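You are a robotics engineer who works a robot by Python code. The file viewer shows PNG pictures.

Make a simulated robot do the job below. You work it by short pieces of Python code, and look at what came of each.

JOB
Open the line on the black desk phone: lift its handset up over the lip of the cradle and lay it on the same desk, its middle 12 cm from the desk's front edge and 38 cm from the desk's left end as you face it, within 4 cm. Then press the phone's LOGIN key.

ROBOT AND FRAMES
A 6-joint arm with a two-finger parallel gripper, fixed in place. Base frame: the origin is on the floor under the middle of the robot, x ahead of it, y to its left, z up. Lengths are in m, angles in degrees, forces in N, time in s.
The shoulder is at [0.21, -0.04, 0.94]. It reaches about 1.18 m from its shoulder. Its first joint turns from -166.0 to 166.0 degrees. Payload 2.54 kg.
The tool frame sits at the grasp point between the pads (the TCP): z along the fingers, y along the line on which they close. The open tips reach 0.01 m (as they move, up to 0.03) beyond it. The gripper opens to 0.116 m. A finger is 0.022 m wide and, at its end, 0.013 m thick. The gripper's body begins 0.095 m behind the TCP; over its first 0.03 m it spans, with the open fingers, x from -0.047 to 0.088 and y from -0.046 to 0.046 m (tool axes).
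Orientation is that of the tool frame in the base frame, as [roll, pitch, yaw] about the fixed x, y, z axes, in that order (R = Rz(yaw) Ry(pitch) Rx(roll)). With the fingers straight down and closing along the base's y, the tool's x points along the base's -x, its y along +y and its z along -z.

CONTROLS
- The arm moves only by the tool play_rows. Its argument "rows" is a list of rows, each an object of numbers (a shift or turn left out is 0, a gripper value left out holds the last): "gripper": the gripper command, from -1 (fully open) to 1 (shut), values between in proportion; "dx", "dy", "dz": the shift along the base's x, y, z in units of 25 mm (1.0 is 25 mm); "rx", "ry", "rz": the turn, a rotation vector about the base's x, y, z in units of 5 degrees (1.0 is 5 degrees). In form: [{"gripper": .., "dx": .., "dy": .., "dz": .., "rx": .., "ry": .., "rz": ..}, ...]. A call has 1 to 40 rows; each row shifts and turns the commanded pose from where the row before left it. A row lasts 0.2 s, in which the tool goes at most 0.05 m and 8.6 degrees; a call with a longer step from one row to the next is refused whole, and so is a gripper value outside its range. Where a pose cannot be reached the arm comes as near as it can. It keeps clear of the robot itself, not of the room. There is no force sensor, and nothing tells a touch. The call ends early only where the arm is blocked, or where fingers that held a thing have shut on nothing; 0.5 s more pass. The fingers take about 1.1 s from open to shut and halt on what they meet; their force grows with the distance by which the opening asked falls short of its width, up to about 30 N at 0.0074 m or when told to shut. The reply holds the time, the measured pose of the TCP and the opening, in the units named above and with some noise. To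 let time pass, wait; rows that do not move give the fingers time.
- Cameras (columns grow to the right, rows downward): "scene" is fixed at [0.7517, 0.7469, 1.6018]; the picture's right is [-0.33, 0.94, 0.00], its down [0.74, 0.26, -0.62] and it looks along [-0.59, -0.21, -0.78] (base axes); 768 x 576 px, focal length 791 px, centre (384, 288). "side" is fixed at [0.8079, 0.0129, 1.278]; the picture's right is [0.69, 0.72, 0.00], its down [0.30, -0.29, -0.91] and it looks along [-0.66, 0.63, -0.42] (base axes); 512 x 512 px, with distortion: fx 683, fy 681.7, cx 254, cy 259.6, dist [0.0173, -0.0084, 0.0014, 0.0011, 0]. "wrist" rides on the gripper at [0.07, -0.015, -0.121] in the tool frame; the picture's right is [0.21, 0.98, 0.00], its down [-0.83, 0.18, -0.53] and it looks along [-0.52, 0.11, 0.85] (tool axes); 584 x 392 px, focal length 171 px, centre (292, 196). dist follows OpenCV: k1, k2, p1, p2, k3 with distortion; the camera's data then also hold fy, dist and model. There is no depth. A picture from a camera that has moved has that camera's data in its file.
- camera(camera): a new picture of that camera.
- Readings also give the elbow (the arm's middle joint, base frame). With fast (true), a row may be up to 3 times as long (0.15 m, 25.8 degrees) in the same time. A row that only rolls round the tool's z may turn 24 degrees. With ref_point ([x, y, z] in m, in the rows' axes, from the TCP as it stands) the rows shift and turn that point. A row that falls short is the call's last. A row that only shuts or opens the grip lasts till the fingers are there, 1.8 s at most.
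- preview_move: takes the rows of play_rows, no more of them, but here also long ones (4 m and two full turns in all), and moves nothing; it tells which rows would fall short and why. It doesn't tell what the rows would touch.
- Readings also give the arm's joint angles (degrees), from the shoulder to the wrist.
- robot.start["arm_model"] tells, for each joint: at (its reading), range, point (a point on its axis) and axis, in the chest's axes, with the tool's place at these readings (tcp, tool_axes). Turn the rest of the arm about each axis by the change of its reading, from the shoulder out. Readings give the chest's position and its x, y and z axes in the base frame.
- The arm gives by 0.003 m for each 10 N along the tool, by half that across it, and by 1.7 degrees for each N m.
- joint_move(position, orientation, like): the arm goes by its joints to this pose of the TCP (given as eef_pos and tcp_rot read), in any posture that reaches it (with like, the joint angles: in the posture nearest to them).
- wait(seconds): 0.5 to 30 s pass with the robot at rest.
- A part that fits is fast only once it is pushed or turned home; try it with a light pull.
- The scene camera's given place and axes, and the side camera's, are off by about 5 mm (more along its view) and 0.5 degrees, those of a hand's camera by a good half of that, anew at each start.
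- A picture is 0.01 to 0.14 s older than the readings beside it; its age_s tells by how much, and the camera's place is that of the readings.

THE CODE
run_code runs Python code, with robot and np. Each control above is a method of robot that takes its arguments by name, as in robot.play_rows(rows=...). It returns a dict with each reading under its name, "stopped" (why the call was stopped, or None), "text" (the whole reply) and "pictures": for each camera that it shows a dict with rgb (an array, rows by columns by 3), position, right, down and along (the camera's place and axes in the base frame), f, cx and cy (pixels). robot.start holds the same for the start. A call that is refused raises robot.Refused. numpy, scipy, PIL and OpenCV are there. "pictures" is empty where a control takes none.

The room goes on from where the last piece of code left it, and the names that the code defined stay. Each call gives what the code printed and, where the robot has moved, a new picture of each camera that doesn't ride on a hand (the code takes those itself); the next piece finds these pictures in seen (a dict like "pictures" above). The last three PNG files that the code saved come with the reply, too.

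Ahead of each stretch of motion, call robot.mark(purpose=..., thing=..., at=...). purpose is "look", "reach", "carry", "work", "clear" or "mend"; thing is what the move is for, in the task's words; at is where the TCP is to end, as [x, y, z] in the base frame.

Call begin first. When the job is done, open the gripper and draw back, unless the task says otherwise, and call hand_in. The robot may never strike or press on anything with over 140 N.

Request:
begin()

```text
The code runs in /workdir/runs/start0.
t: 0.0
eef_pos: [0.0686, 0.3864, 1.0327]
tcp_rot: [-179.9, 0.0, 180.0]
opening: 0.1159
joint angles: [-108.5, -4.2, 0.0, 105.5, 0.0, 90.0, 108.5]
elbow: [0.2199, -0.0719, 1.3841]
chest position: [0.2091, 0.0017, 0.94]
chest axes: [[1.0, 0.0, -0.0004], [0.0, 1.0, -0.0006], [0.0004, 0.0006, 1.0]]
at 0 s; pictures: scene, side
```

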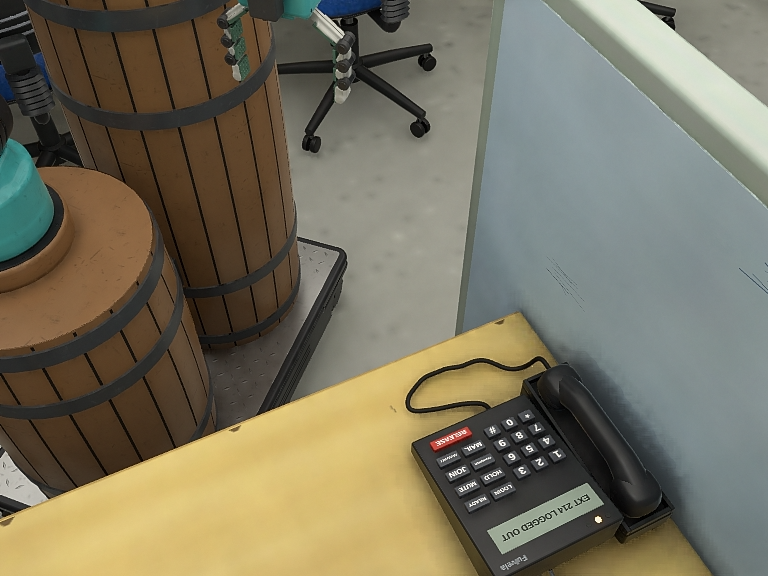

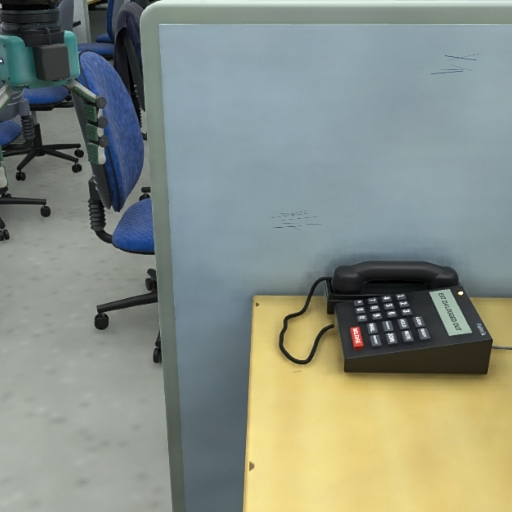

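```python
from PIL import Image
import cv2
S=robot.start
print(S.keys())
print(S['text'])
print(S['arm_model'])
P=dict(S['pictures'])
w=robot.camera(camera='wrist')
P['wrist']=w['pictures']['wrist']
for k,v in P.items():
    print(k,{a:b for a,b in v.items() if a!='rgb'})
def crop(p,box,s,name):
    im=Image.fromarray(p['rgb']).crop(box)
    im=im.resize((int(im.width*s),int(im.height*s)),Image.LANCZOS); im.save(name)
crop(P['scene'],(390,300,720,576),4,'a.png')
crop(P['side'],(240,240,512,400),5,'b.png')
crop(P['wrist'],(0,0,584,392),2,'c.png')
```

```text
dict_keys(['stopped', 'text', 't', 'eef_pos', 'tcp_rot', 'opening', 'joint angles', 'elbow', 'chest position', 'chest axes', 'pictures', 'arm_model'])
t: 0.0
eef_pos: [0.0686, 0.3864, 1.0327]
tcp_rot: [-179.9, 0.0, 180.0]
opening: 0.1159
joint angles: [-108.5, -4.2, 0.0, 105.5, 0.0, 90.0, 108.5]
elbow: [0.2199, -0.0719, 1.3841]
chest position: [0.2091, 0.0017, 0.94]
chest axes: [[1.0, 0.0, -0.0004], [0.0, 1.0, -0.0006], [0.0004, 0.0006, 1.0]]
{'at': [-108.48, -4.25, 0.0, 105.47, -0.01, 89.98, 108.48], 'range': [[-164.0, 164.0], [-52.0, 84.0], [0.0, 0.0], [28.0, 167.0], [-164.0, 164.0], [-115.0, 115.0], [-172.0, 172.0]], 'point': [[-0.0003, -0.0405, -0.1593], [-0.0003, -0.0405, 0.0007], [0.0027, -0.05, 0.1339], [0.0099, -0.0721, 0.4447], [-0.1106, 0.2889, 0.3396], [-0.1423, 0.3837, 0.3396], [-0.1423, 0.3838, 0.2746]], 'axis': [[0.0004, 0.0006, -1.0], [0.0, 0.0, 0.0], [0.0, 0.0, 0.0], [0.0, 0.0, 0.0], [-0.3169, 0.9485, 0.0004], [-0.9484, -0.3169, -0.0007], [0.0004, 0.0009, -1.0]], 'slides': [False, False, False, False, False, False, False], 'tcp': [-0.1422, 0.3839, 0.0946], 'tool_axes': [[-1.0, 0.0001, -0.0004], [0.0001, 1.0, 0.0009], [0.0004, 0.0009, -1.0]]}
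scene {'position': array([0.7517, 0.7469, 1.6018]), 'right': array([-0.3293,  0.9442,  0.    ]), 'down': array([ 0.7375,  0.2572, -0.6244]), 'along': array([-0.5896, -0.2056, -0.7811]), 'f': 791.3, 'cx': 384.0, 'cy': 288.0, 'age_s': 0.076}
wrist {'position': array([-9.0000e-04,  3.7060e-01,  1.1532e+00]), 'right': array([-0.2133,  0.977 , -0.0012]), 'down': array([0.8263, 0.181 , 0.5333]), 'along': array([ 0.5213,  0.1128, -0.8459]), 'f': 171.2, 'cx': 292.0, 'cy': 196.0, 'age_s': 0.075}
side {'position': array([0.8079, 0.0129, 1.278 ]), 'right': array([0.6919, 0.722 , 0.    ]), 'down': array([ 0.3029, -0.2903, -0.9077]), 'along': array([-0.6554,  0.6281, -0.4196]), 'f': 683.0, 'cx': 254.0, 'cy': 259.6, 'fy': 681.7, 'dist': array([ 0.0173, -0.0084,  0.0014,  0.0011,  0.    ]), 'model': 'radial', 'age_s': 0.069}
at 0 s; pictures: a.png, b.png, c.png
```

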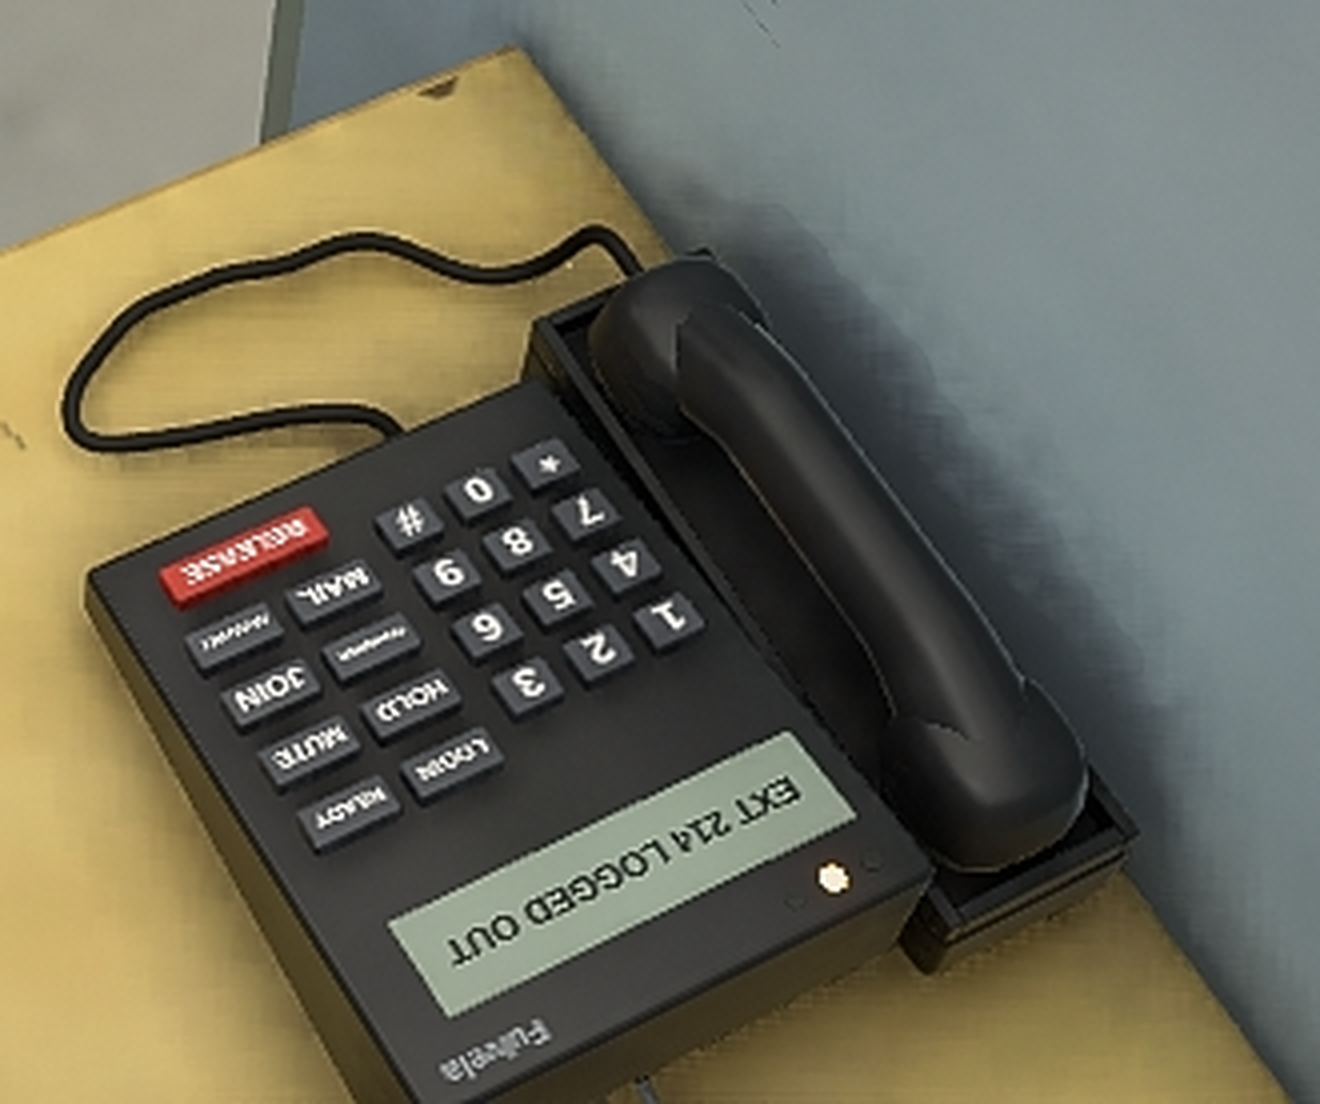

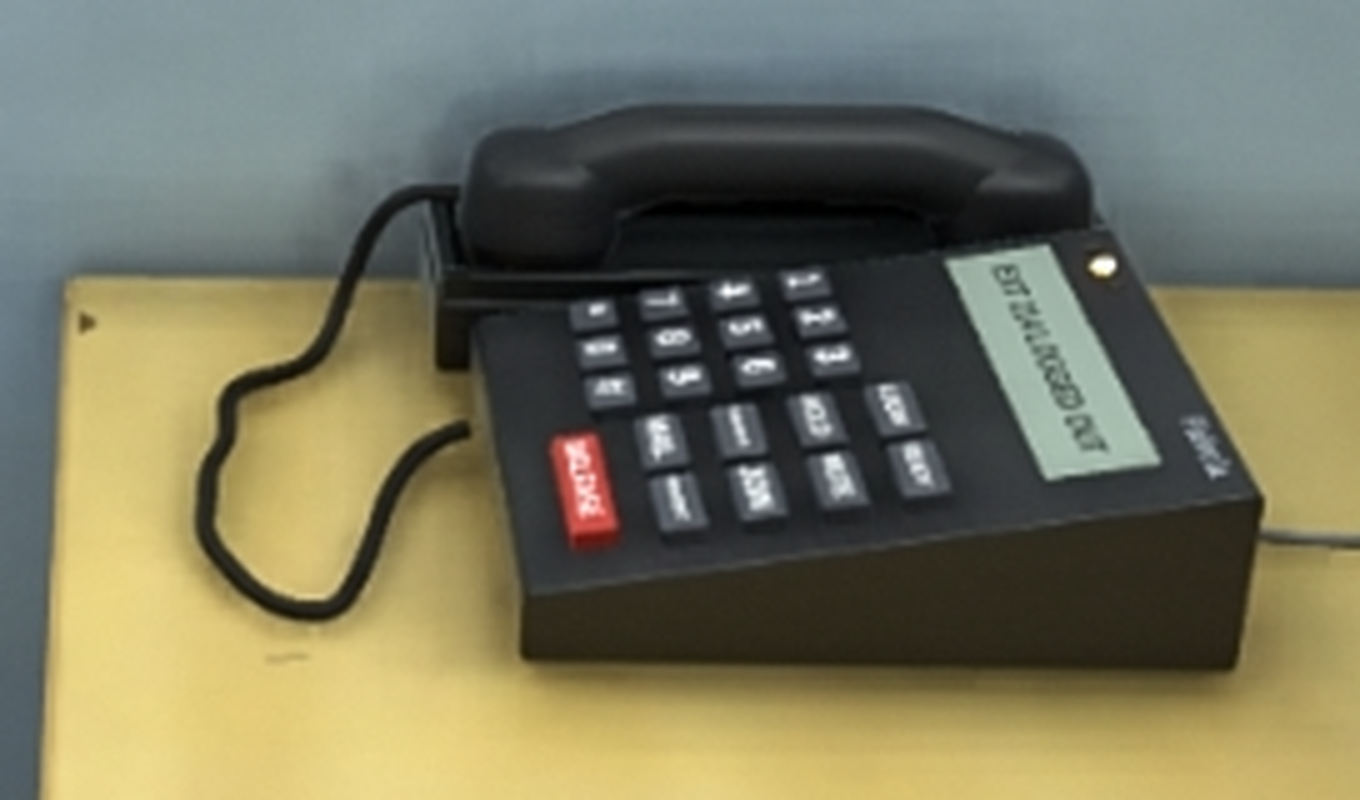

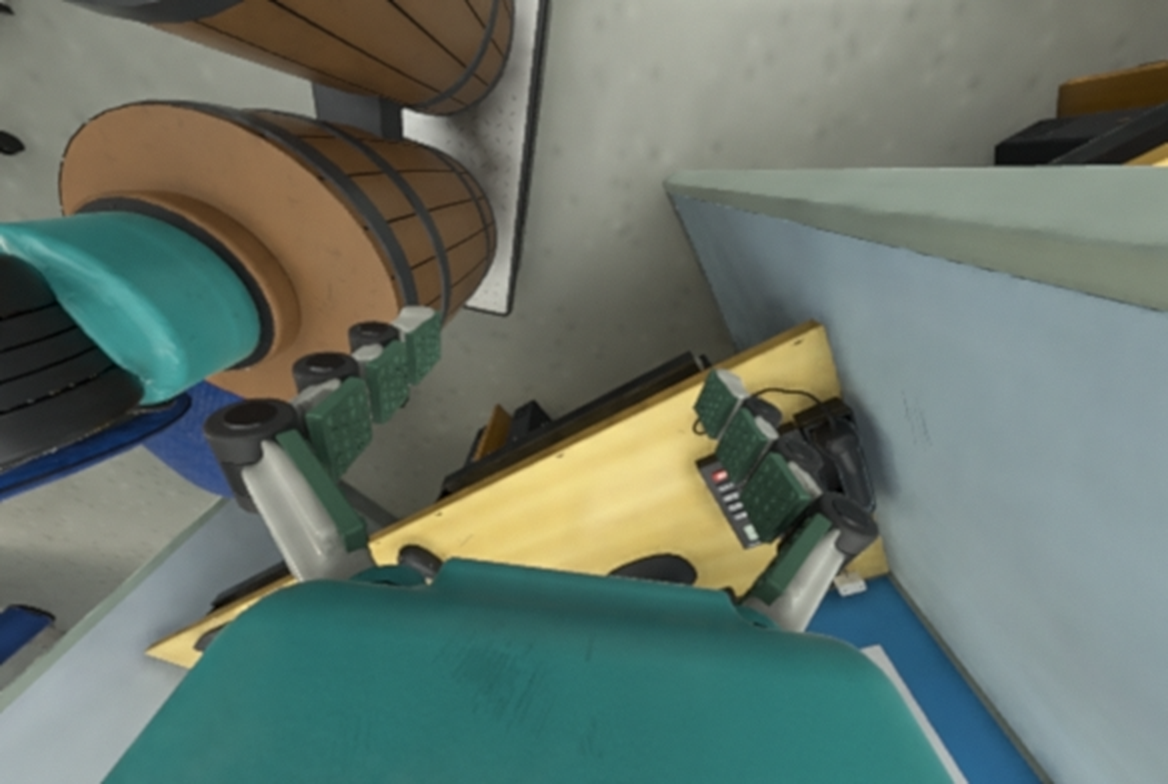

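```python
def ray(p,u,v):
    if 'dist' in p:
        K=np.array([[p['f'],0,p['cx']],[0,p['fy'],p['cy']],[0,0,1]])
        x,y=cv2.undistortPoints(np.array([[[u,v]]],float),K,p['dist'])[0,0]
    else:
        x=(u-p['cx'])/p['f']; y=(v-p['cy'])/p['f']
    d=p['along']+x*p['right']+y*p['down']
    return np.array(p['position']),d/np.linalg.norm(d)
def proj(p,X):
    d=np.array(X)-p['position']; c=np.array([d@p['right'],d@p['down'],d@p['along']])
    if 'dist' in p:
        K=np.array([[p['f'],0,p['cx']],[0,p['fy'],p['cy']],[0,0,1]])
        return cv2.projectPoints(c.reshape(1,1,3),np.zeros(3),np.zeros(3),K,p['dist'])[0][0,0]
    return np.array([p['cx']+p['f']*c[0]/c[2],p['cy']+p['f']*c[1]/c[2]])
def tri(rs):
    A=np.zeros((3,3));b=np.zeros(3)
    for o,d in rs:
        M=np.eye(3)-np.outer(d,d);A+=M;b+=M@o
    X=np.linalg.solve(A,b)
    return X,[np.linalg.norm(np.cross(X-o,d)) for o,d in rs]
def onz(p,u,v,z):
    o,d=ray(p,u,v); return o+d*(z-o[2])/d[2]
sc=lambda x,y:(390+x/4,300+y/4)
sd=lambda x,y:(240+x/5,240+y/5)
pts={'corner':((518,45),(66,277)),
'led':((833,878),(1103,265)),
'LOGIN':((452,762),(892,405)),
'READY':((350,810),(918,466)),
'release':((244,553),(583,483)),
'1':((669,618),(803,280)),
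'star':((547,464),(594,310)),
'#':((410,521),(607,386)),
'3':((528,686),(833,354)),
'dispTL':((857,820),(1050,245)),
'dispBL':((791,731),(947,262)),
'dispBR':((388,921),(1046,479)),
'dispTR':((451,1017),(1161,463)),
'bodyFR':((88,573),(523,597)),
'bodyBL':((932,868),(1111,229)),
'cradleFR':((536,320),(441,276)),
'chip':((438,90),(86,322)),
'scr':((12,436),(287,658)),
}
W={}
np.set_printoptions(precision=4,suppress=True)
for k,(a,b) in pts.items():
    X,e=tri([ray(P['scene'],*sc(*a)),ray(P['side'],*sd(*b))]); W[k]=X
    print(k,X,np.round(e,4))
crop(P['scene'],(0,0,768,576),2,'a.png')
crop(P['side'],(0,0,512,512),2.5,'b.png')
```

```text
corner [0.0826 0.7075 0.7472] [0.0014 0.0014]
led [0.3727 0.8498 0.8115] [0.0006 0.0006]
LOGIN [0.3693 0.7488 0.8025] [0.0002 0.0002]
READY [0.3919 0.7266 0.8022] [0.0007 0.0007]
release [0.3188 0.6773 0.7853] [0.0004 0.0004]
1 [0.3071 0.7954 0.8008] [0. 0.]
star [0.2636 0.7527 0.7894] [0.0002 0.0002]
# [0.2944 0.7196 0.7889] [0.0003 0.0003]
3 [0.3402 0.7631 0.8013] [0. 0.]
dispTL [0.3535 0.8532 0.8095] [0.0003 0.0003]
dispBL [0.3313 0.8332 0.8029] [0.0008 0.0008]
dispBR [0.4193 0.744  0.8034] [0.0014 0.0014]
dispTR [0.4402 0.7653 0.8085] [0.0013 0.0013]
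bodyFR [0.3332 0.6353 0.7735] [0. 0.]
bodyBL [0.3612 0.8737 0.8107] [0.0006 0.0006]
cradleFR [0.2155 0.7386 0.7878] [0.0002 0.0002]
chip [0.1128 0.687  0.7502] [0.0008 0.0008]
scr [0.2846 0.5957 0.749 ] [0.0004 0.0004]
at 0 s; pictures: a.png, b.png
```

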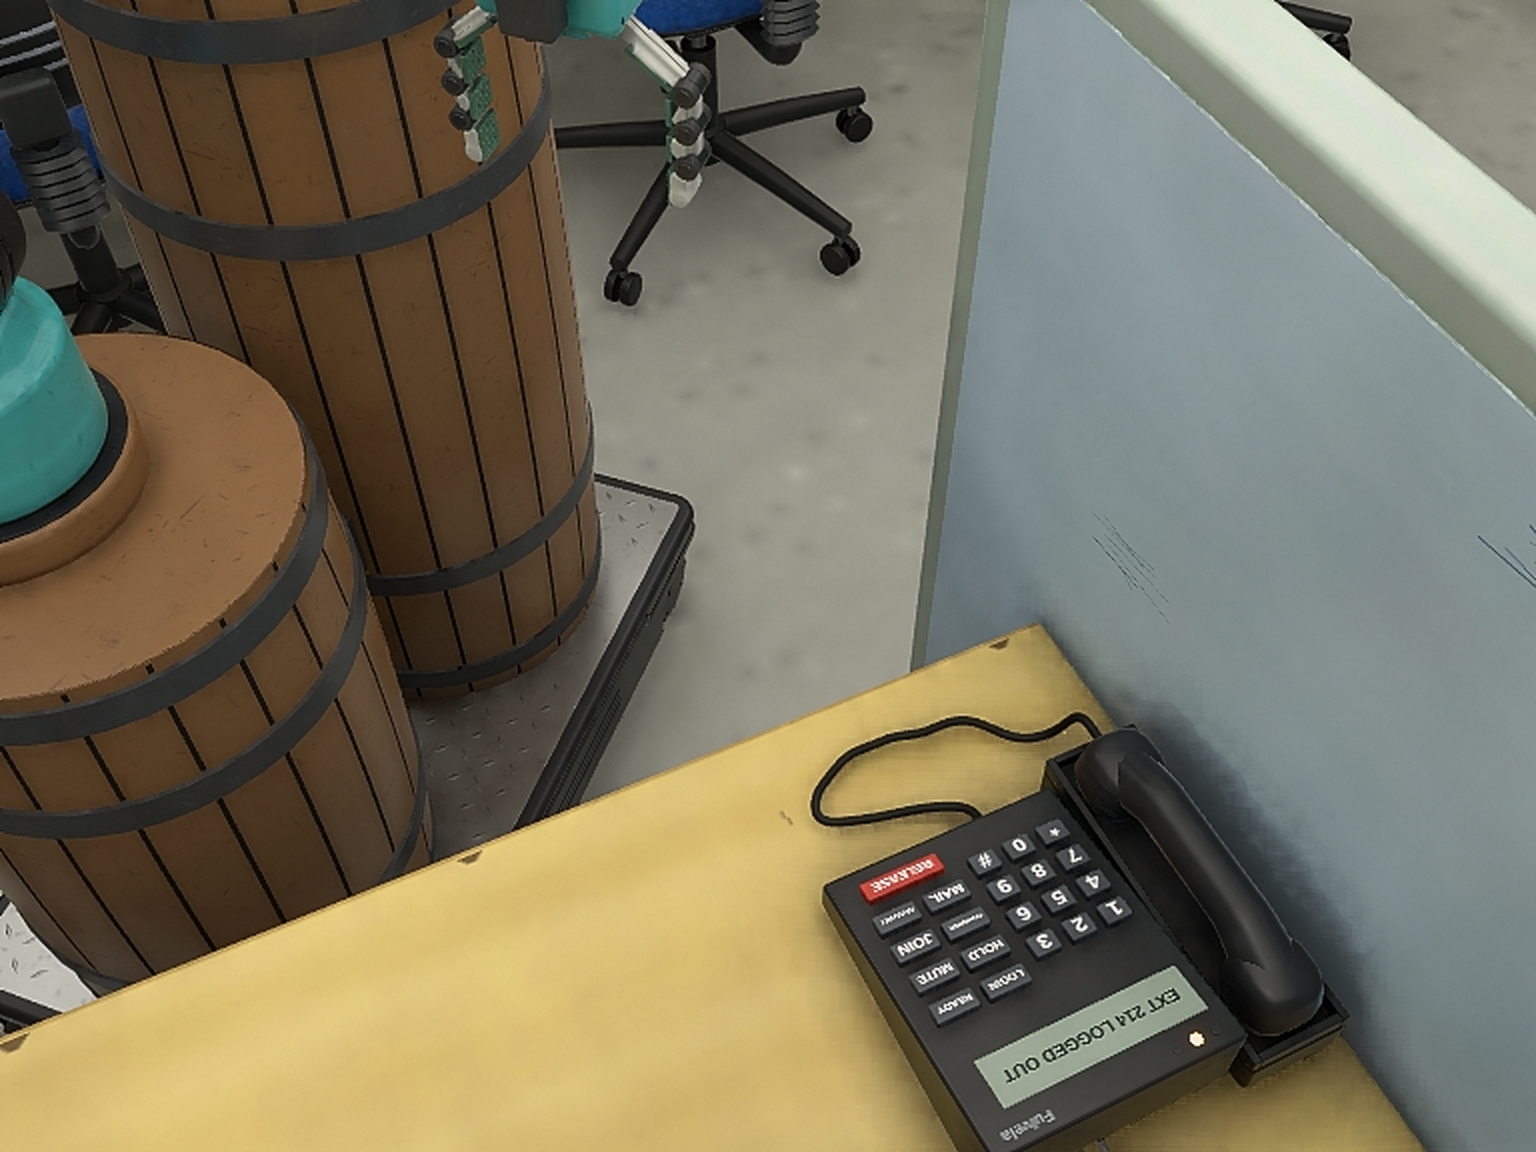

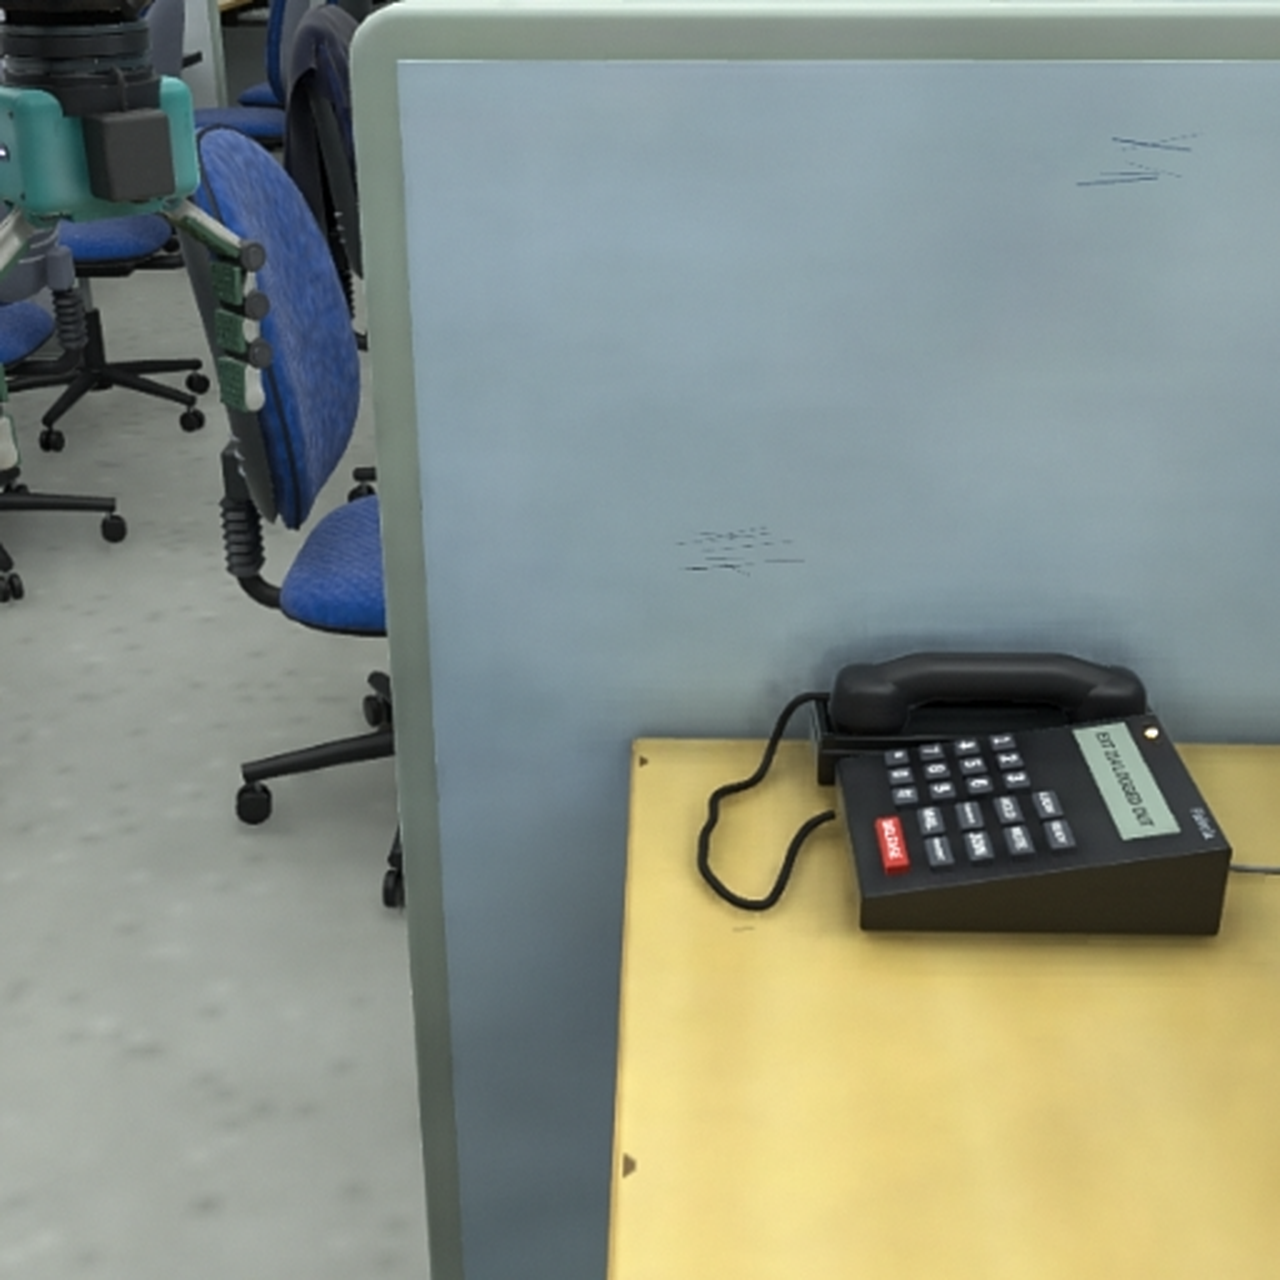

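```python
zd=0.749
X,e=tri([ray(P['scene'],470/2,858/2),ray(P['side'],628/2.5,1165/2.5)]);print('chip2',X,e)
fe=[onz(P['scene'],u,v,zd) for u,v in [(519.5,311.3),(390,362),(0,518)]]+[onz(P['side'],u/2.5,v/2.5,zd) for u,v in [(633,738),(608,1279)]]
print(np.array(fe))
le=[onz(P['scene'],u/2,v/2,zd) for u,v in [(1040,623),(1113,727),(1345,1038),(1427,1150)]]+[onz(P['side'],u/2.5,v/2.5,zd) for u,v in [(633,738),(1279,744)]]
print(np.array(le))
for a,b in [(fe[0],fe[2]),(fe[3],fe[4]),(le[0],le[3]),(le[4],le[5])]:
    d=b-a;print(np.degrees(np.arctan2(d[1],d[0])))
def gam(p,box,s,name,g=0.5):
    a=(255*(p['rgb']/255.)**g).astype(np.uint8)
    crop({'rgb':a},box,s,name)
gam(P['scene'],(500,340,700,560),6,'a.png')
gam(P['side'],(310,245,480,325),8,'b.png')
```

```text
chip2 [0.3733 0.4241 0.7474] [np.float64(0.0008504788858502302), np.float64(0.0008504788858502288)]
[[0.0858 0.7081 0.749 ]
 [0.2203 0.5697 0.749 ]
 [0.5608 0.225  0.749 ]
 [0.0825 0.7063 0.749 ]
 [0.4186 0.3705 0.749 ]]
[[0.0859 0.7088 0.749 ]
 [0.1522 0.772  0.749 ]
 [0.3141 0.9361 0.749 ]
 [0.363  0.9846 0.749 ]
 [0.0825 0.7063 0.749 ]
 [0.3816 1.0074 0.749 ]]
-45.48141203510577
-44.96801991227239
44.86192393829745
45.19447346433562
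at 0 s; pictures: a.png, b.png
```

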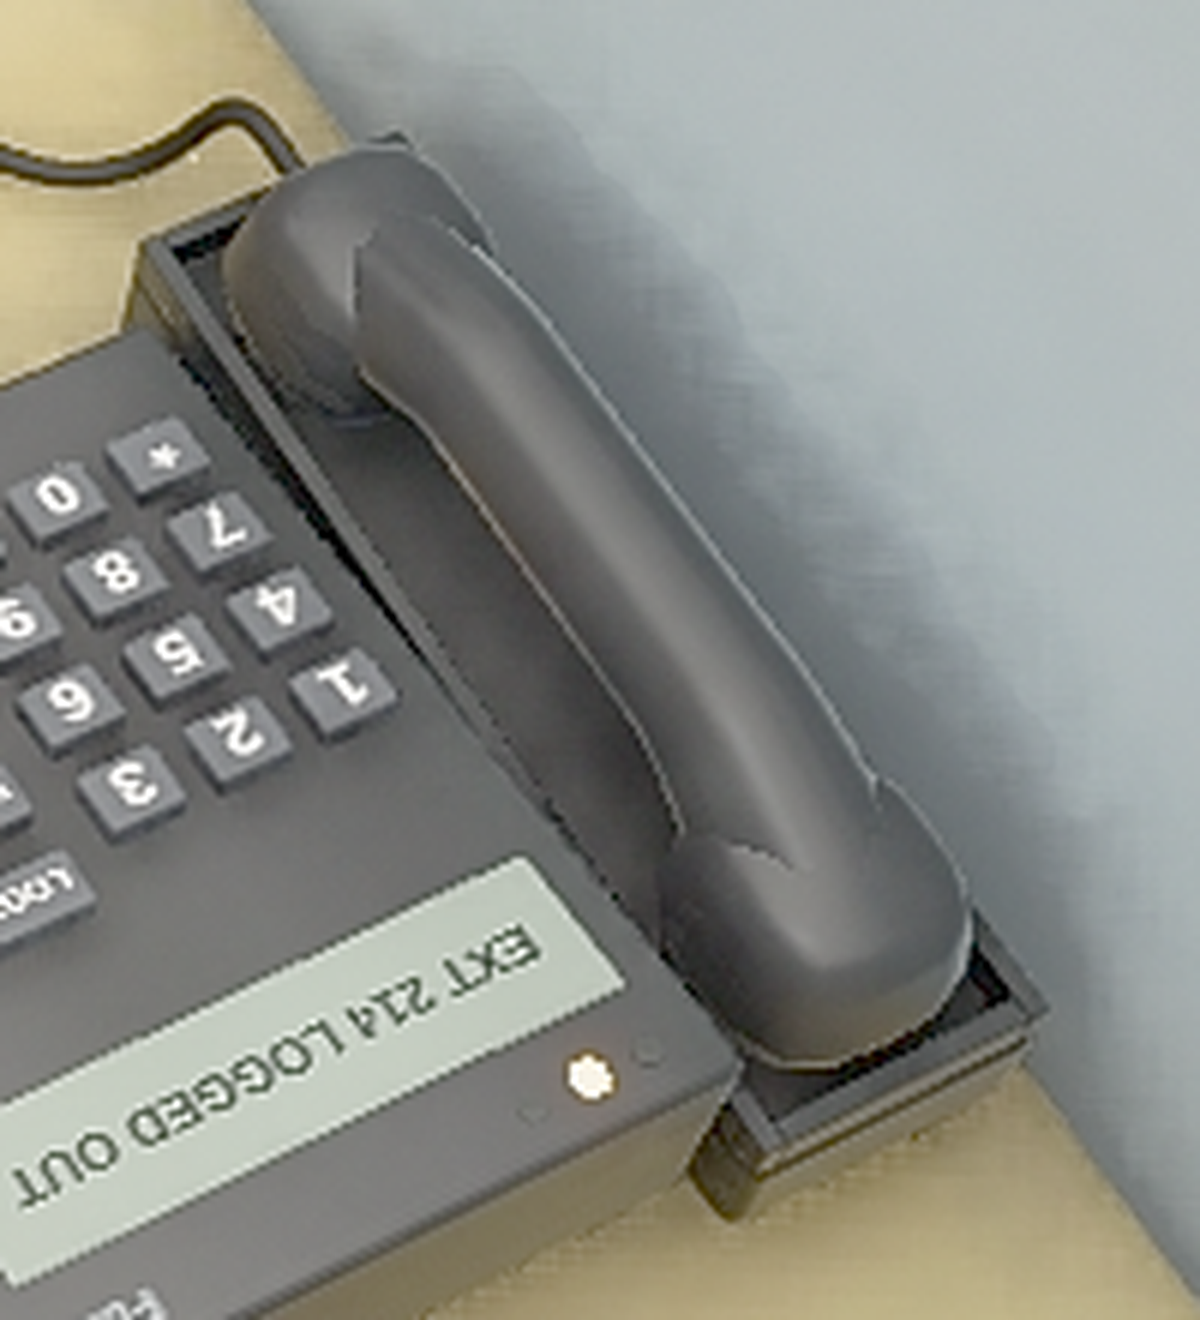

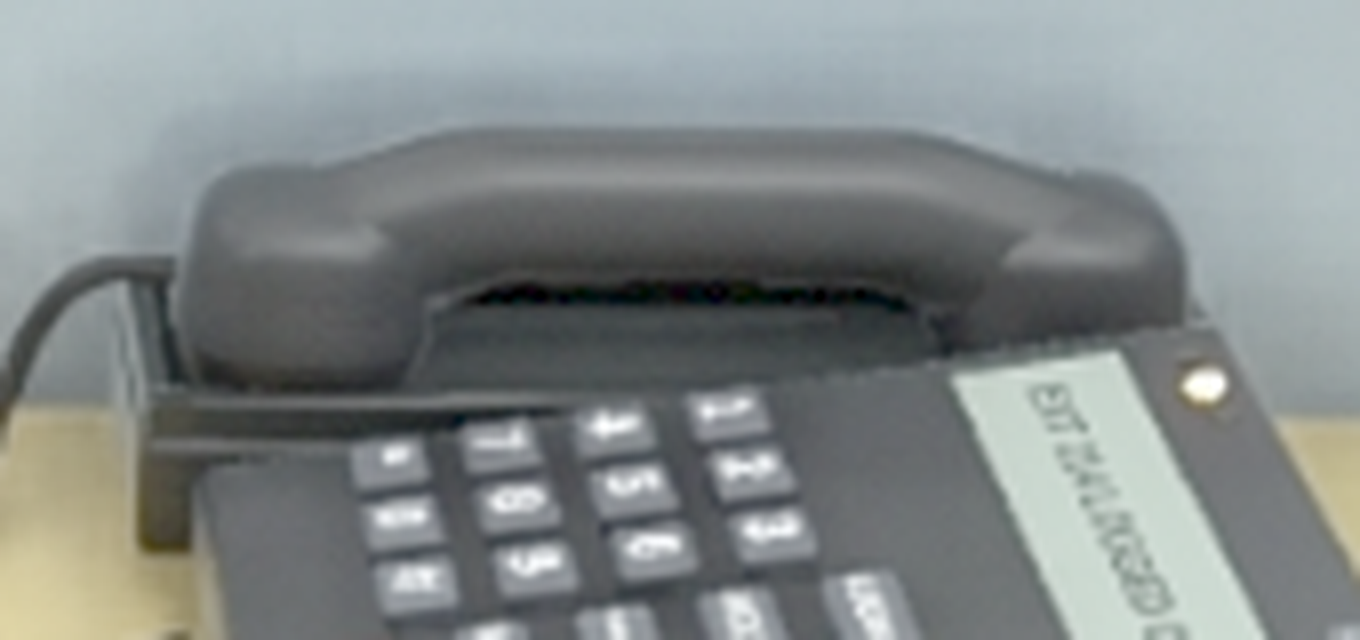

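```python
O=np.array([0.084,0.707,0.0]); ea=np.array([1,-1,0])/2**.5; eb=np.array([1,1,0])/2**.5; ez=np.array([0,0,1.])
D=lambda X:np.array([(X-O)@ea,(X-O)@eb,X[2]])
B=lambda a,b,z:O+a*ea+b*eb+z*ez
for k,v in W.items():print(k,D(v))
s6=lambda x,y:(500+x/6,340+y/6)
s8=lambda x,y:(310+x/8,245+y/8)
print('cradle corners')
for q in [(143,243),(398,130),(1050,1005),(770,1160)]:
    print(D(onz(P['scene'],*s6(*q),0.788)))
print('bottom',D(onz(P['scene'],*s6(733,1222),zd)),D(onz(P['scene'],*s6(1025,1065),zd)))
print('cams',D(P['scene']['position']),D(P['side']['position']),'tcp',D(np.array(S['eef_pos'])),'sh',D(np.array([0.21,-0.04,0.94])))
# tangent rays of the bar in (a,z)
def az(p,uv):
    o,d=ray(p,*uv); o=D(o); d=np.array([d@ea,d@eb,d[2]]); return o,d
for nm,p,uv in [('scL',P['scene'],s6(535,580)),('scR',P['scene'],s6(690,515)),('sdT',P['side'],s8(690,128)),('sdB',P['side'],s8(690,280))]:
    o,d=az(p,uv)
    print(nm,[np.round(o+d*(z-o[2])/d[2],4) for z in (0.80,0.81,0.82,0.83,0.84)])
# partition
print('part')
for uv in [(398/2.5,60/2.5),(352/2.5,60/2.5),(800/2.5,3/2.5),(800/2.5,15/2.5),(800/2.5,60/2.5),(430/2.5,1279/2.5),(462/2.5,1279/2.5)]:
    o,d=az(P['side'],uv); print(uv,o+d*(0-o[0])/d[0])
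for a,b in [((1128/2,565/2),(740/2.5,548/2.5)),((1478/2,537/2),(1078/2.5,184/2.5))]:
    X,e=tri([ray(P['scene'],*a),ray(P['side'],*b)]);print(D(X),e)
for uv in [(1080/2,0),(1535/2,412/2),(1008/2,0),(928/2,660/2)]:
    o,d=az(P['scene'],uv); print(uv,o+d*(0-o[0])/d[0])
crop(P['side'],(0,0,130,200),6,'a.png')
crop(P['scene'],(200,0,380,120),6,'b.png')
```

```text
corner [-0.0014 -0.0006  0.7472]
led [0.1032 0.3051 0.8115]
LOGIN [0.1721 0.2313 0.8025]
READY [0.2038 0.2316 0.8022]
release [0.1871 0.1451 0.7853]
1 [0.0953 0.2203 0.8008]
star [0.0947 0.1593 0.7894]
# [0.1399 0.1577 0.7889]
3 [0.1415 0.2208 0.8013]
dispTL [0.0872 0.294  0.8095]
dispBL [0.0856 0.2641 0.8029]
dispBR [0.2109 0.2632 0.8034]
dispTR [0.2107 0.2931 0.8085]
bodyFR [0.2269 0.1255 0.7735]
bodyBL [0.0781 0.3139 0.8107]
cradleFR [0.0706 0.1153 0.7878]
chip [0.0345 0.0062 0.7502]
scr [0.2205 0.0632 0.749 ]
cradle corners
[0.0714 0.1161 0.788 ]
[0.0101 0.1157 0.788 ]
[0.0103 0.3236 0.788 ]
[0.073 0.325 0.788]
bottom [0.0684 0.3232 0.749 ] [0.0013 0.3225 0.749 ]
cams [0.4439 0.5003 1.6018] [1.0027 0.0211 1.278 ] tcp [ 0.2158 -0.2376  1.0327] sh [ 0.6173 -0.4391  0.94  ]
scL [array([0.0502, 0.2171, 0.8   ]), array([0.0551, 0.2206, 0.81  ]), array([0.06  , 0.2241, 0.82  ]), array([0.0649, 0.2277, 0.83  ]), array([0.0698, 0.2312, 0.84  ])]
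scR [array([0.0157, 0.2185, 0.8   ]), array([0.021, 0.222, 0.81 ]), array([0.0264, 0.2255, 0.82  ]), array([0.0317, 0.229 , 0.83  ]), array([0.0371, 0.2325, 0.84  ])]
sdT [array([-0.0309,  0.235 ,  0.8   ]), array([-0.0092,  0.2306,  0.81  ]), array([0.0124, 0.2261, 0.82  ]), array([0.034 , 0.2216, 0.83  ]), array([0.0556, 0.2171, 0.84  ])]
sdB [array([0.0401, 0.2232, 0.8   ]), array([0.0602, 0.219 , 0.81  ]), array([0.0804, 0.2147, 0.82  ]), array([0.1005, 0.2105, 0.83  ]), array([0.1207, 0.2063, 0.84  ])]
part
(159.2, 24.0) [ 0.     -0.1329  1.1767]
(140.8, 24.0) [ 0.     -0.1587  1.1766]
(320.0, 1.2) [0.     0.0902 1.2068]
(320.0, 6.0) [0.     0.0904 1.2006]
(320.0, 24.0) [0.     0.0914 1.1771]
(172.0, 511.6) [ 0.     -0.1604  0.2708]
(184.8, 511.6) [ 0.     -0.1354  0.2714]
[0.0012 0.0667 0.8847] [np.float64(0.0012557571904403687), np.float64(0.0012557571904403084)]
[0.0037 0.2523 1.1099] [np.float64(0.0009753467162345736), np.float64(0.0009753467162342883)]
(540.0, 0) [ 0.     -0.0675  1.1725]
(767.5, 206.0) [-0.      0.2468  1.1739]
(504.0, 0) [ 0.     -0.1278  1.1394]
(464.0, 330.0) [ 0.     -0.1194  0.5527]
at 0 s; pictures: a.png, b.png
```

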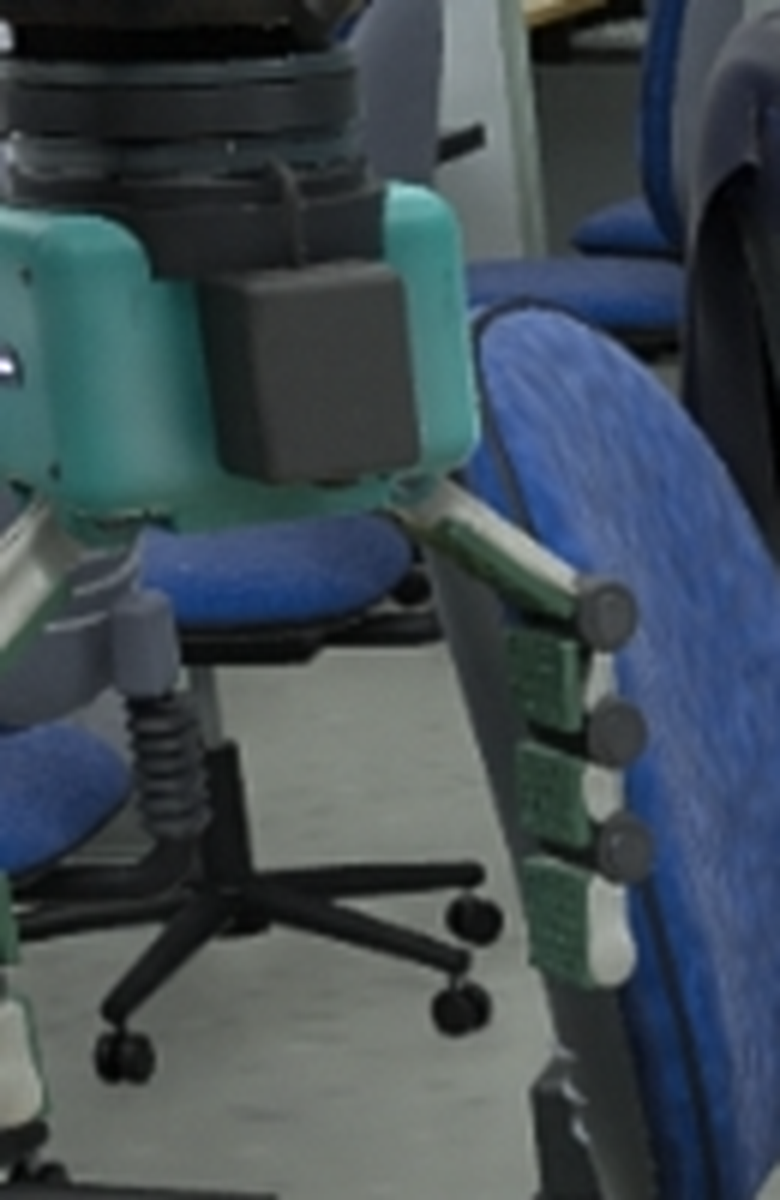

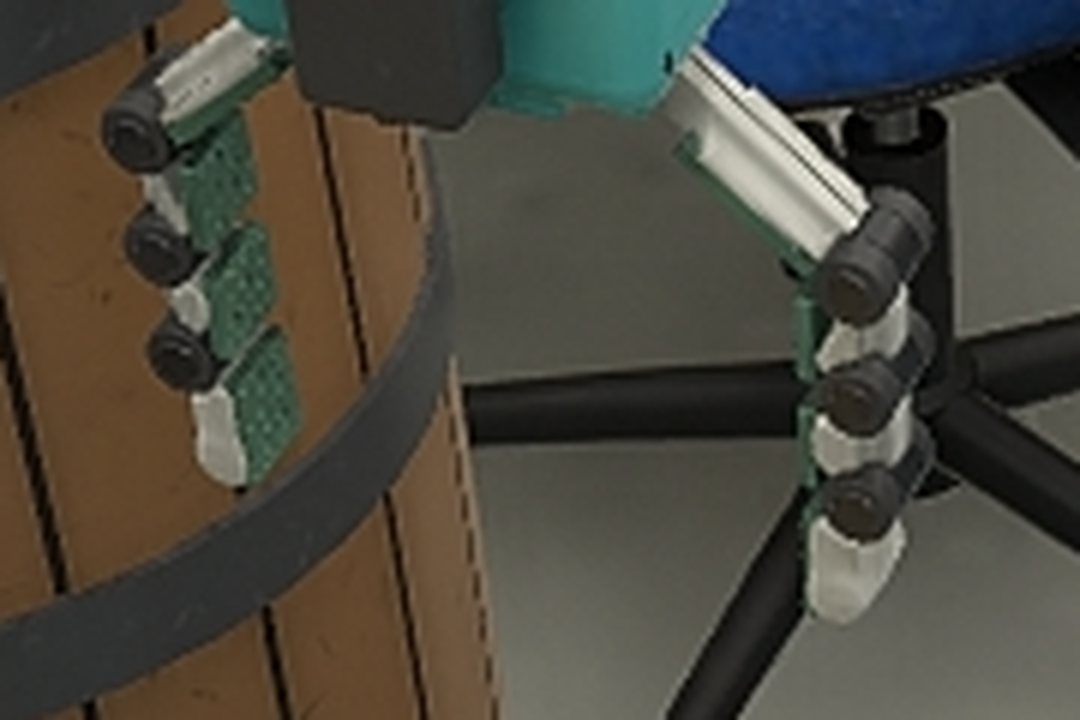

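```python
from scipy.spatial.transform import Rotation as Rot
def Rof(r): return Rot.from_euler('xyz',r['tcp_rot'],degrees=True).as_matrix()
R0=Rof(S);p0=np.array(S['eef_pos'])
f1=lambda x,y:(200+x/6-0.0,y/6-0.0); f2=lambda x,y:(x/6,y/6)
for nm,a,b in [('k1',(853,287),(612,614)),('k2',(857,400),(620,733)),('k3',(861,506),(628,850)),('tipin',(812,605),(590,985))]:
    X,e=tri([ray(P['scene'],*f1(*a)),ray(P['side'],*f2(*b))]);print(nm,R0.T@(X-p0),e)
for uv in [(655/2,568/2),(695/2,572/2),(612/2,572/2),(420/2,560/2),(822/2,324/2),(148/2,654/2),(888/2,572/2),(560/2,456/2),(798/2,342/2)]:
    print(uv,D(onz(P['wrist'],*uv,zd)))
print('rel',D(onz(P['wrist'],720/2,477/2,0.785)))
# cord
cs=[(640,275,.797),(615,240,.795),(590,235,.785),(545,265,.765),(490,277,.753),(430,262,.752),(365,240,.752),(290,262,.752),(220,275,.752),(140,310,.752),(90,365,.752),(70,410,.752),(95,443,.752),(180,437,.752),(290,415,.755),(370,412,.758),(397,435,.758)]
C=np.array([D(onz(P['scene'],*sc(u,v),z)) for u,v,z in cs]);print(C,np.linalg.norm(np.diff(C,axis=0),axis=1).sum())
im=Image.fromarray(P['side']['rgb']).crop((240,240,512,400)).resize((1360,800),Image.LANCZOS)
a=np.array(im)
for c in C:
    u,v=proj(P['side'],B(*c));cv2.circle(a,(int((u-240)*5),int((v-240)*5)),4,(255,0,0),-1)
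Image.fromarray(a).save('a.png')
```

```text
k1 [-0.0037  0.0751 -0.0673] [np.float64(0.002568795791635458), np.float64(0.00256879579163533)]
k2 [-0.0033  0.0747 -0.0427] [np.float64(0.002539361138050787), np.float64(0.002539361138050723)]
k3 [-0.0025  0.0743 -0.0182] [np.float64(0.0022473153026577393), np.float64(0.0022473153026574544)]
tipin [-0.0014  0.0628  0.0088] [np.float64(0.002071157819171581), np.float64(0.002071157819171709)]
(327.5, 284.0) [0.4244 0.3568 0.749 ]
(347.5, 286.0) [0.3606 0.4148 0.749 ]
(306.0, 286.0) [0.5065 0.3216 0.749 ]
(210.0, 280.0) [0.8121 0.0755 0.749 ]
(411.0, 162.0) [ 0.0137 -0.0084  0.749 ]
(74.0, 327.0) [ 1.7618 -0.0146  0.749 ]
(444.0, 286.0) [0.0219 0.6311 0.749 ]
(280.0, 228.0) [ 0.4125 -0.0034  0.749 ]
(399.0, 171.0) [0.045  0.0002 0.749 ]
rel [0.2128 0.1351 0.785 ]
[[0.0383 0.12   0.797 ]
 [0.0372 0.1051 0.795 ]
 [0.0381 0.0953 0.785 ]
 [0.047  0.0887 0.765 ]
 [0.0594 0.0791 0.753 ]
 [0.0732 0.0654 0.752 ]
 [0.0876 0.0492 0.752 ]
 [0.1134 0.046  0.752 ]
 [0.1358 0.0407 0.752 ]
 [0.1648 0.0412 0.752 ]
 [0.1881 0.0522 0.752 ]
 [0.201  0.0639 0.752 ]
 [0.1993 0.0775 0.752 ]
 [0.1749 0.087  0.752 ]
 [0.1419 0.0963 0.755 ]
 [0.1204 0.1075 0.758 ]
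 [0.1171 0.118  0.758 ]] 0.34387099624065
at 0 s; pictures: a.png
```

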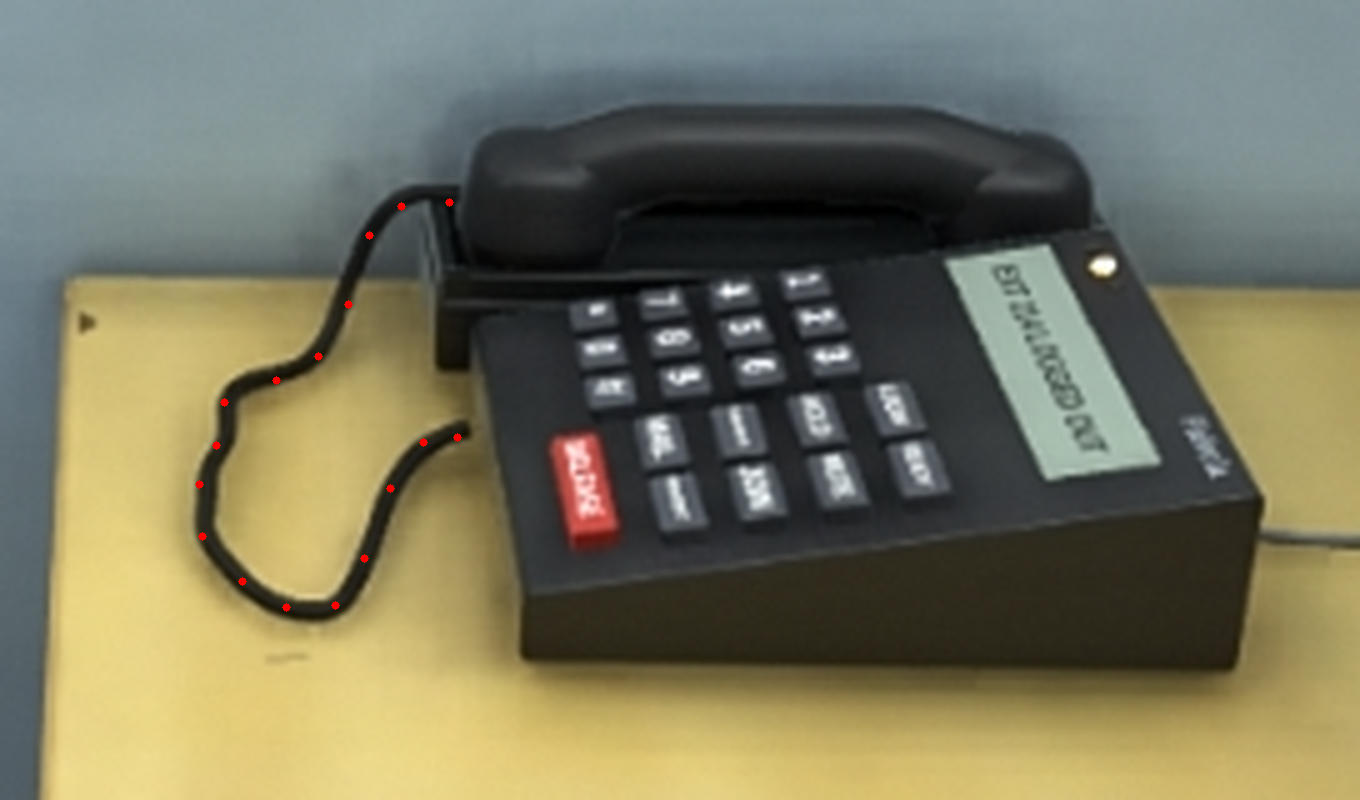

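```python
def frame(z,x):
    z=z/np.linalg.norm(z); x=x-(x@z)*z; x/=np.linalg.norm(x); return np.column_stack([x,np.cross(z,x),z])
th=np.radians(20)
Rg=frame(-np.sin(th)*ea-np.cos(th)*ez,-eb)
bar=B(0.0425,0.220,0.818)
pg=bar-0.020*Rg[:,2]
pre=pg-0.055*Rg[:,2]
gof=lambda w:1-2*w/0.116
from math import comb
def bez(cp,n,ease=True):
    cp=np.array(cp);m=len(cp)-1;t=np.linspace(0,1,400)
    Q=sum(comb(m,i)*((1-t)**(m-i)*t**i)[:,None]*cp[i] for i in range(m+1))
    L=np.r_[0,np.cumsum(np.linalg.norm(np.diff(Q,axis=0),axis=1))]
    u=(np.arange(n)+.5)/n
    v=np.minimum(1,np.minimum(u,1-u)/0.28) if ease else np.ones(n)
    s=np.cumsum(v)/v.sum()
    return np.column_stack([np.interp(s*L[-1],L,Q[:,k]) for k in range(3)]),s
def mkrows(p,R,ps,Rs,gs):
    rows=[]
    for q,Q,g in zip(ps,Rs,gs):
        d=(q-p)/0.025; r=Rot.from_matrix(Q@R.T).as_rotvec(degrees=True)/5
        row=dict(dx=float(d[0]),dy=float(d[1]),dz=float(d[2]),rx=float(r[0]),ry=float(r[1]),rz=float(r[2]))
        if g is not None: row['gripper']=float(g)
        rows.append(row);p,R=q,Q
    return rows
def slerp(Ra,Rb,ss):
    r=Rot.from_matrix(Rb@Ra.T).as_rotvec(); return [Rot.from_rotvec(r*s).as_matrix()@Ra for s in ss]
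ps,s=bez([p0,B(0.17,0.08,1.03),pre-0.10*Rg[:,2],pre],17)
rows=mkrows(p0,R0,ps,slerp(R0,Rg,np.clip(s/0.9,0,1)),-1+(gof(0.044)+1)*np.clip(s/0.6,0,1))
print(max(np.linalg.norm([r['dx'],r['dy'],r['dz']]) for r in rows))
print(np.array([D(q) for q in ps]))
print(robot.preview_move(rows=rows)['text'])
```

```text
1.7583103167527099
[[ 0.2151 -0.233   1.0327]
 [ 0.2131 -0.2193  1.0325]
 [ 0.2096 -0.1965  1.0321]
 [ 0.2044 -0.1646  1.0312]
 [ 0.1972 -0.1237  1.0294]
 [ 0.1888 -0.0807  1.0267]
 [ 0.1795 -0.0379  1.0229]
 [ 0.1693  0.0046  1.0177]
 [ 0.1581  0.0465  1.0107]
 [ 0.1455  0.0876  1.0014]
 [ 0.1313  0.1272  0.9889]
 [ 0.1153  0.1643  0.9717]
 [ 0.0983  0.1945  0.9489]
 [ 0.0844  0.2116  0.9254]
 [ 0.0749  0.2184  0.9055]
 [ 0.0698  0.2199  0.8928]
 [ 0.0682  0.22    0.8885]]
every row is in reach
at 0 s; pictures: scene, side
```

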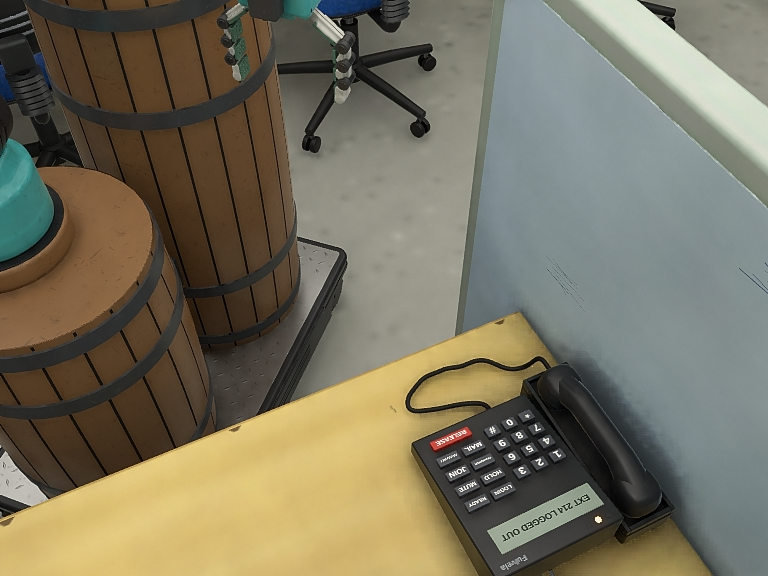

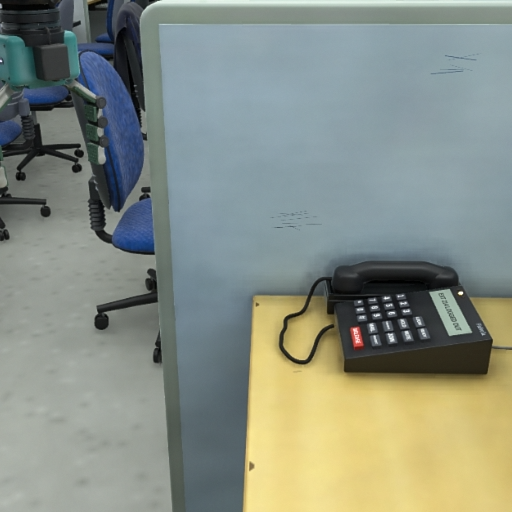

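```python
def snap(c,n=3):
    L=[robot.camera(camera=c)['pictures'][c] for _ in range(n)]
    p=dict(L[-1]);p['rgb']=np.mean([l['rgb'] for l in L],0).round().astype(np.uint8)
    for k in ('position','right','down','along'):p[k]=np.mean([l[k] for l in L],0)
    return p
robot.mark(purpose='reach',thing='handset',at=[float(x) for x in pg])
r=robot.play_rows(rows=rows);print(r['text'])
cp_,cR=pre.copy(),Rg.copy()
print(D(np.array(r['eef_pos'])),D(pre))
r1=r
P1={c:snap(c) for c in ('scene','side','wrist')}
gam(P1['wrist'],(100,60,484,360),4,'a.png',0.7)
gam(P1['side'],(310,170,490,330),7,'b.png',0.7)
gam(P1['scene'],(480,300,768,576),4,'c.png',0.7)
```

```text
t: 4.7
eef_pos: [0.2869, 0.8125, 0.8896]
tcp_rot: [159.9, 0.0, -135.1]
opening: 0.044
joint angles: [-80.3, 47.1, 0.0, 107.8, 16.6, 78.4, 33.6]
elbow: [0.2658, 0.282, 1.2416]
joints allow a turn about the tool's z of: [130.0, -200.0]
chest position: [0.2106, 0.0026, 0.9384]
chest axes: [[1.0, 0.0, -0.0005], [0.0, 1.0, -0.0022], [0.0005, 0.0022, 1.0]]
[0.0689 0.2181 0.8896] [0.0682 0.22   0.8885]
at 5 s; pictures: scene, side, a.png, b.png, c.png
```

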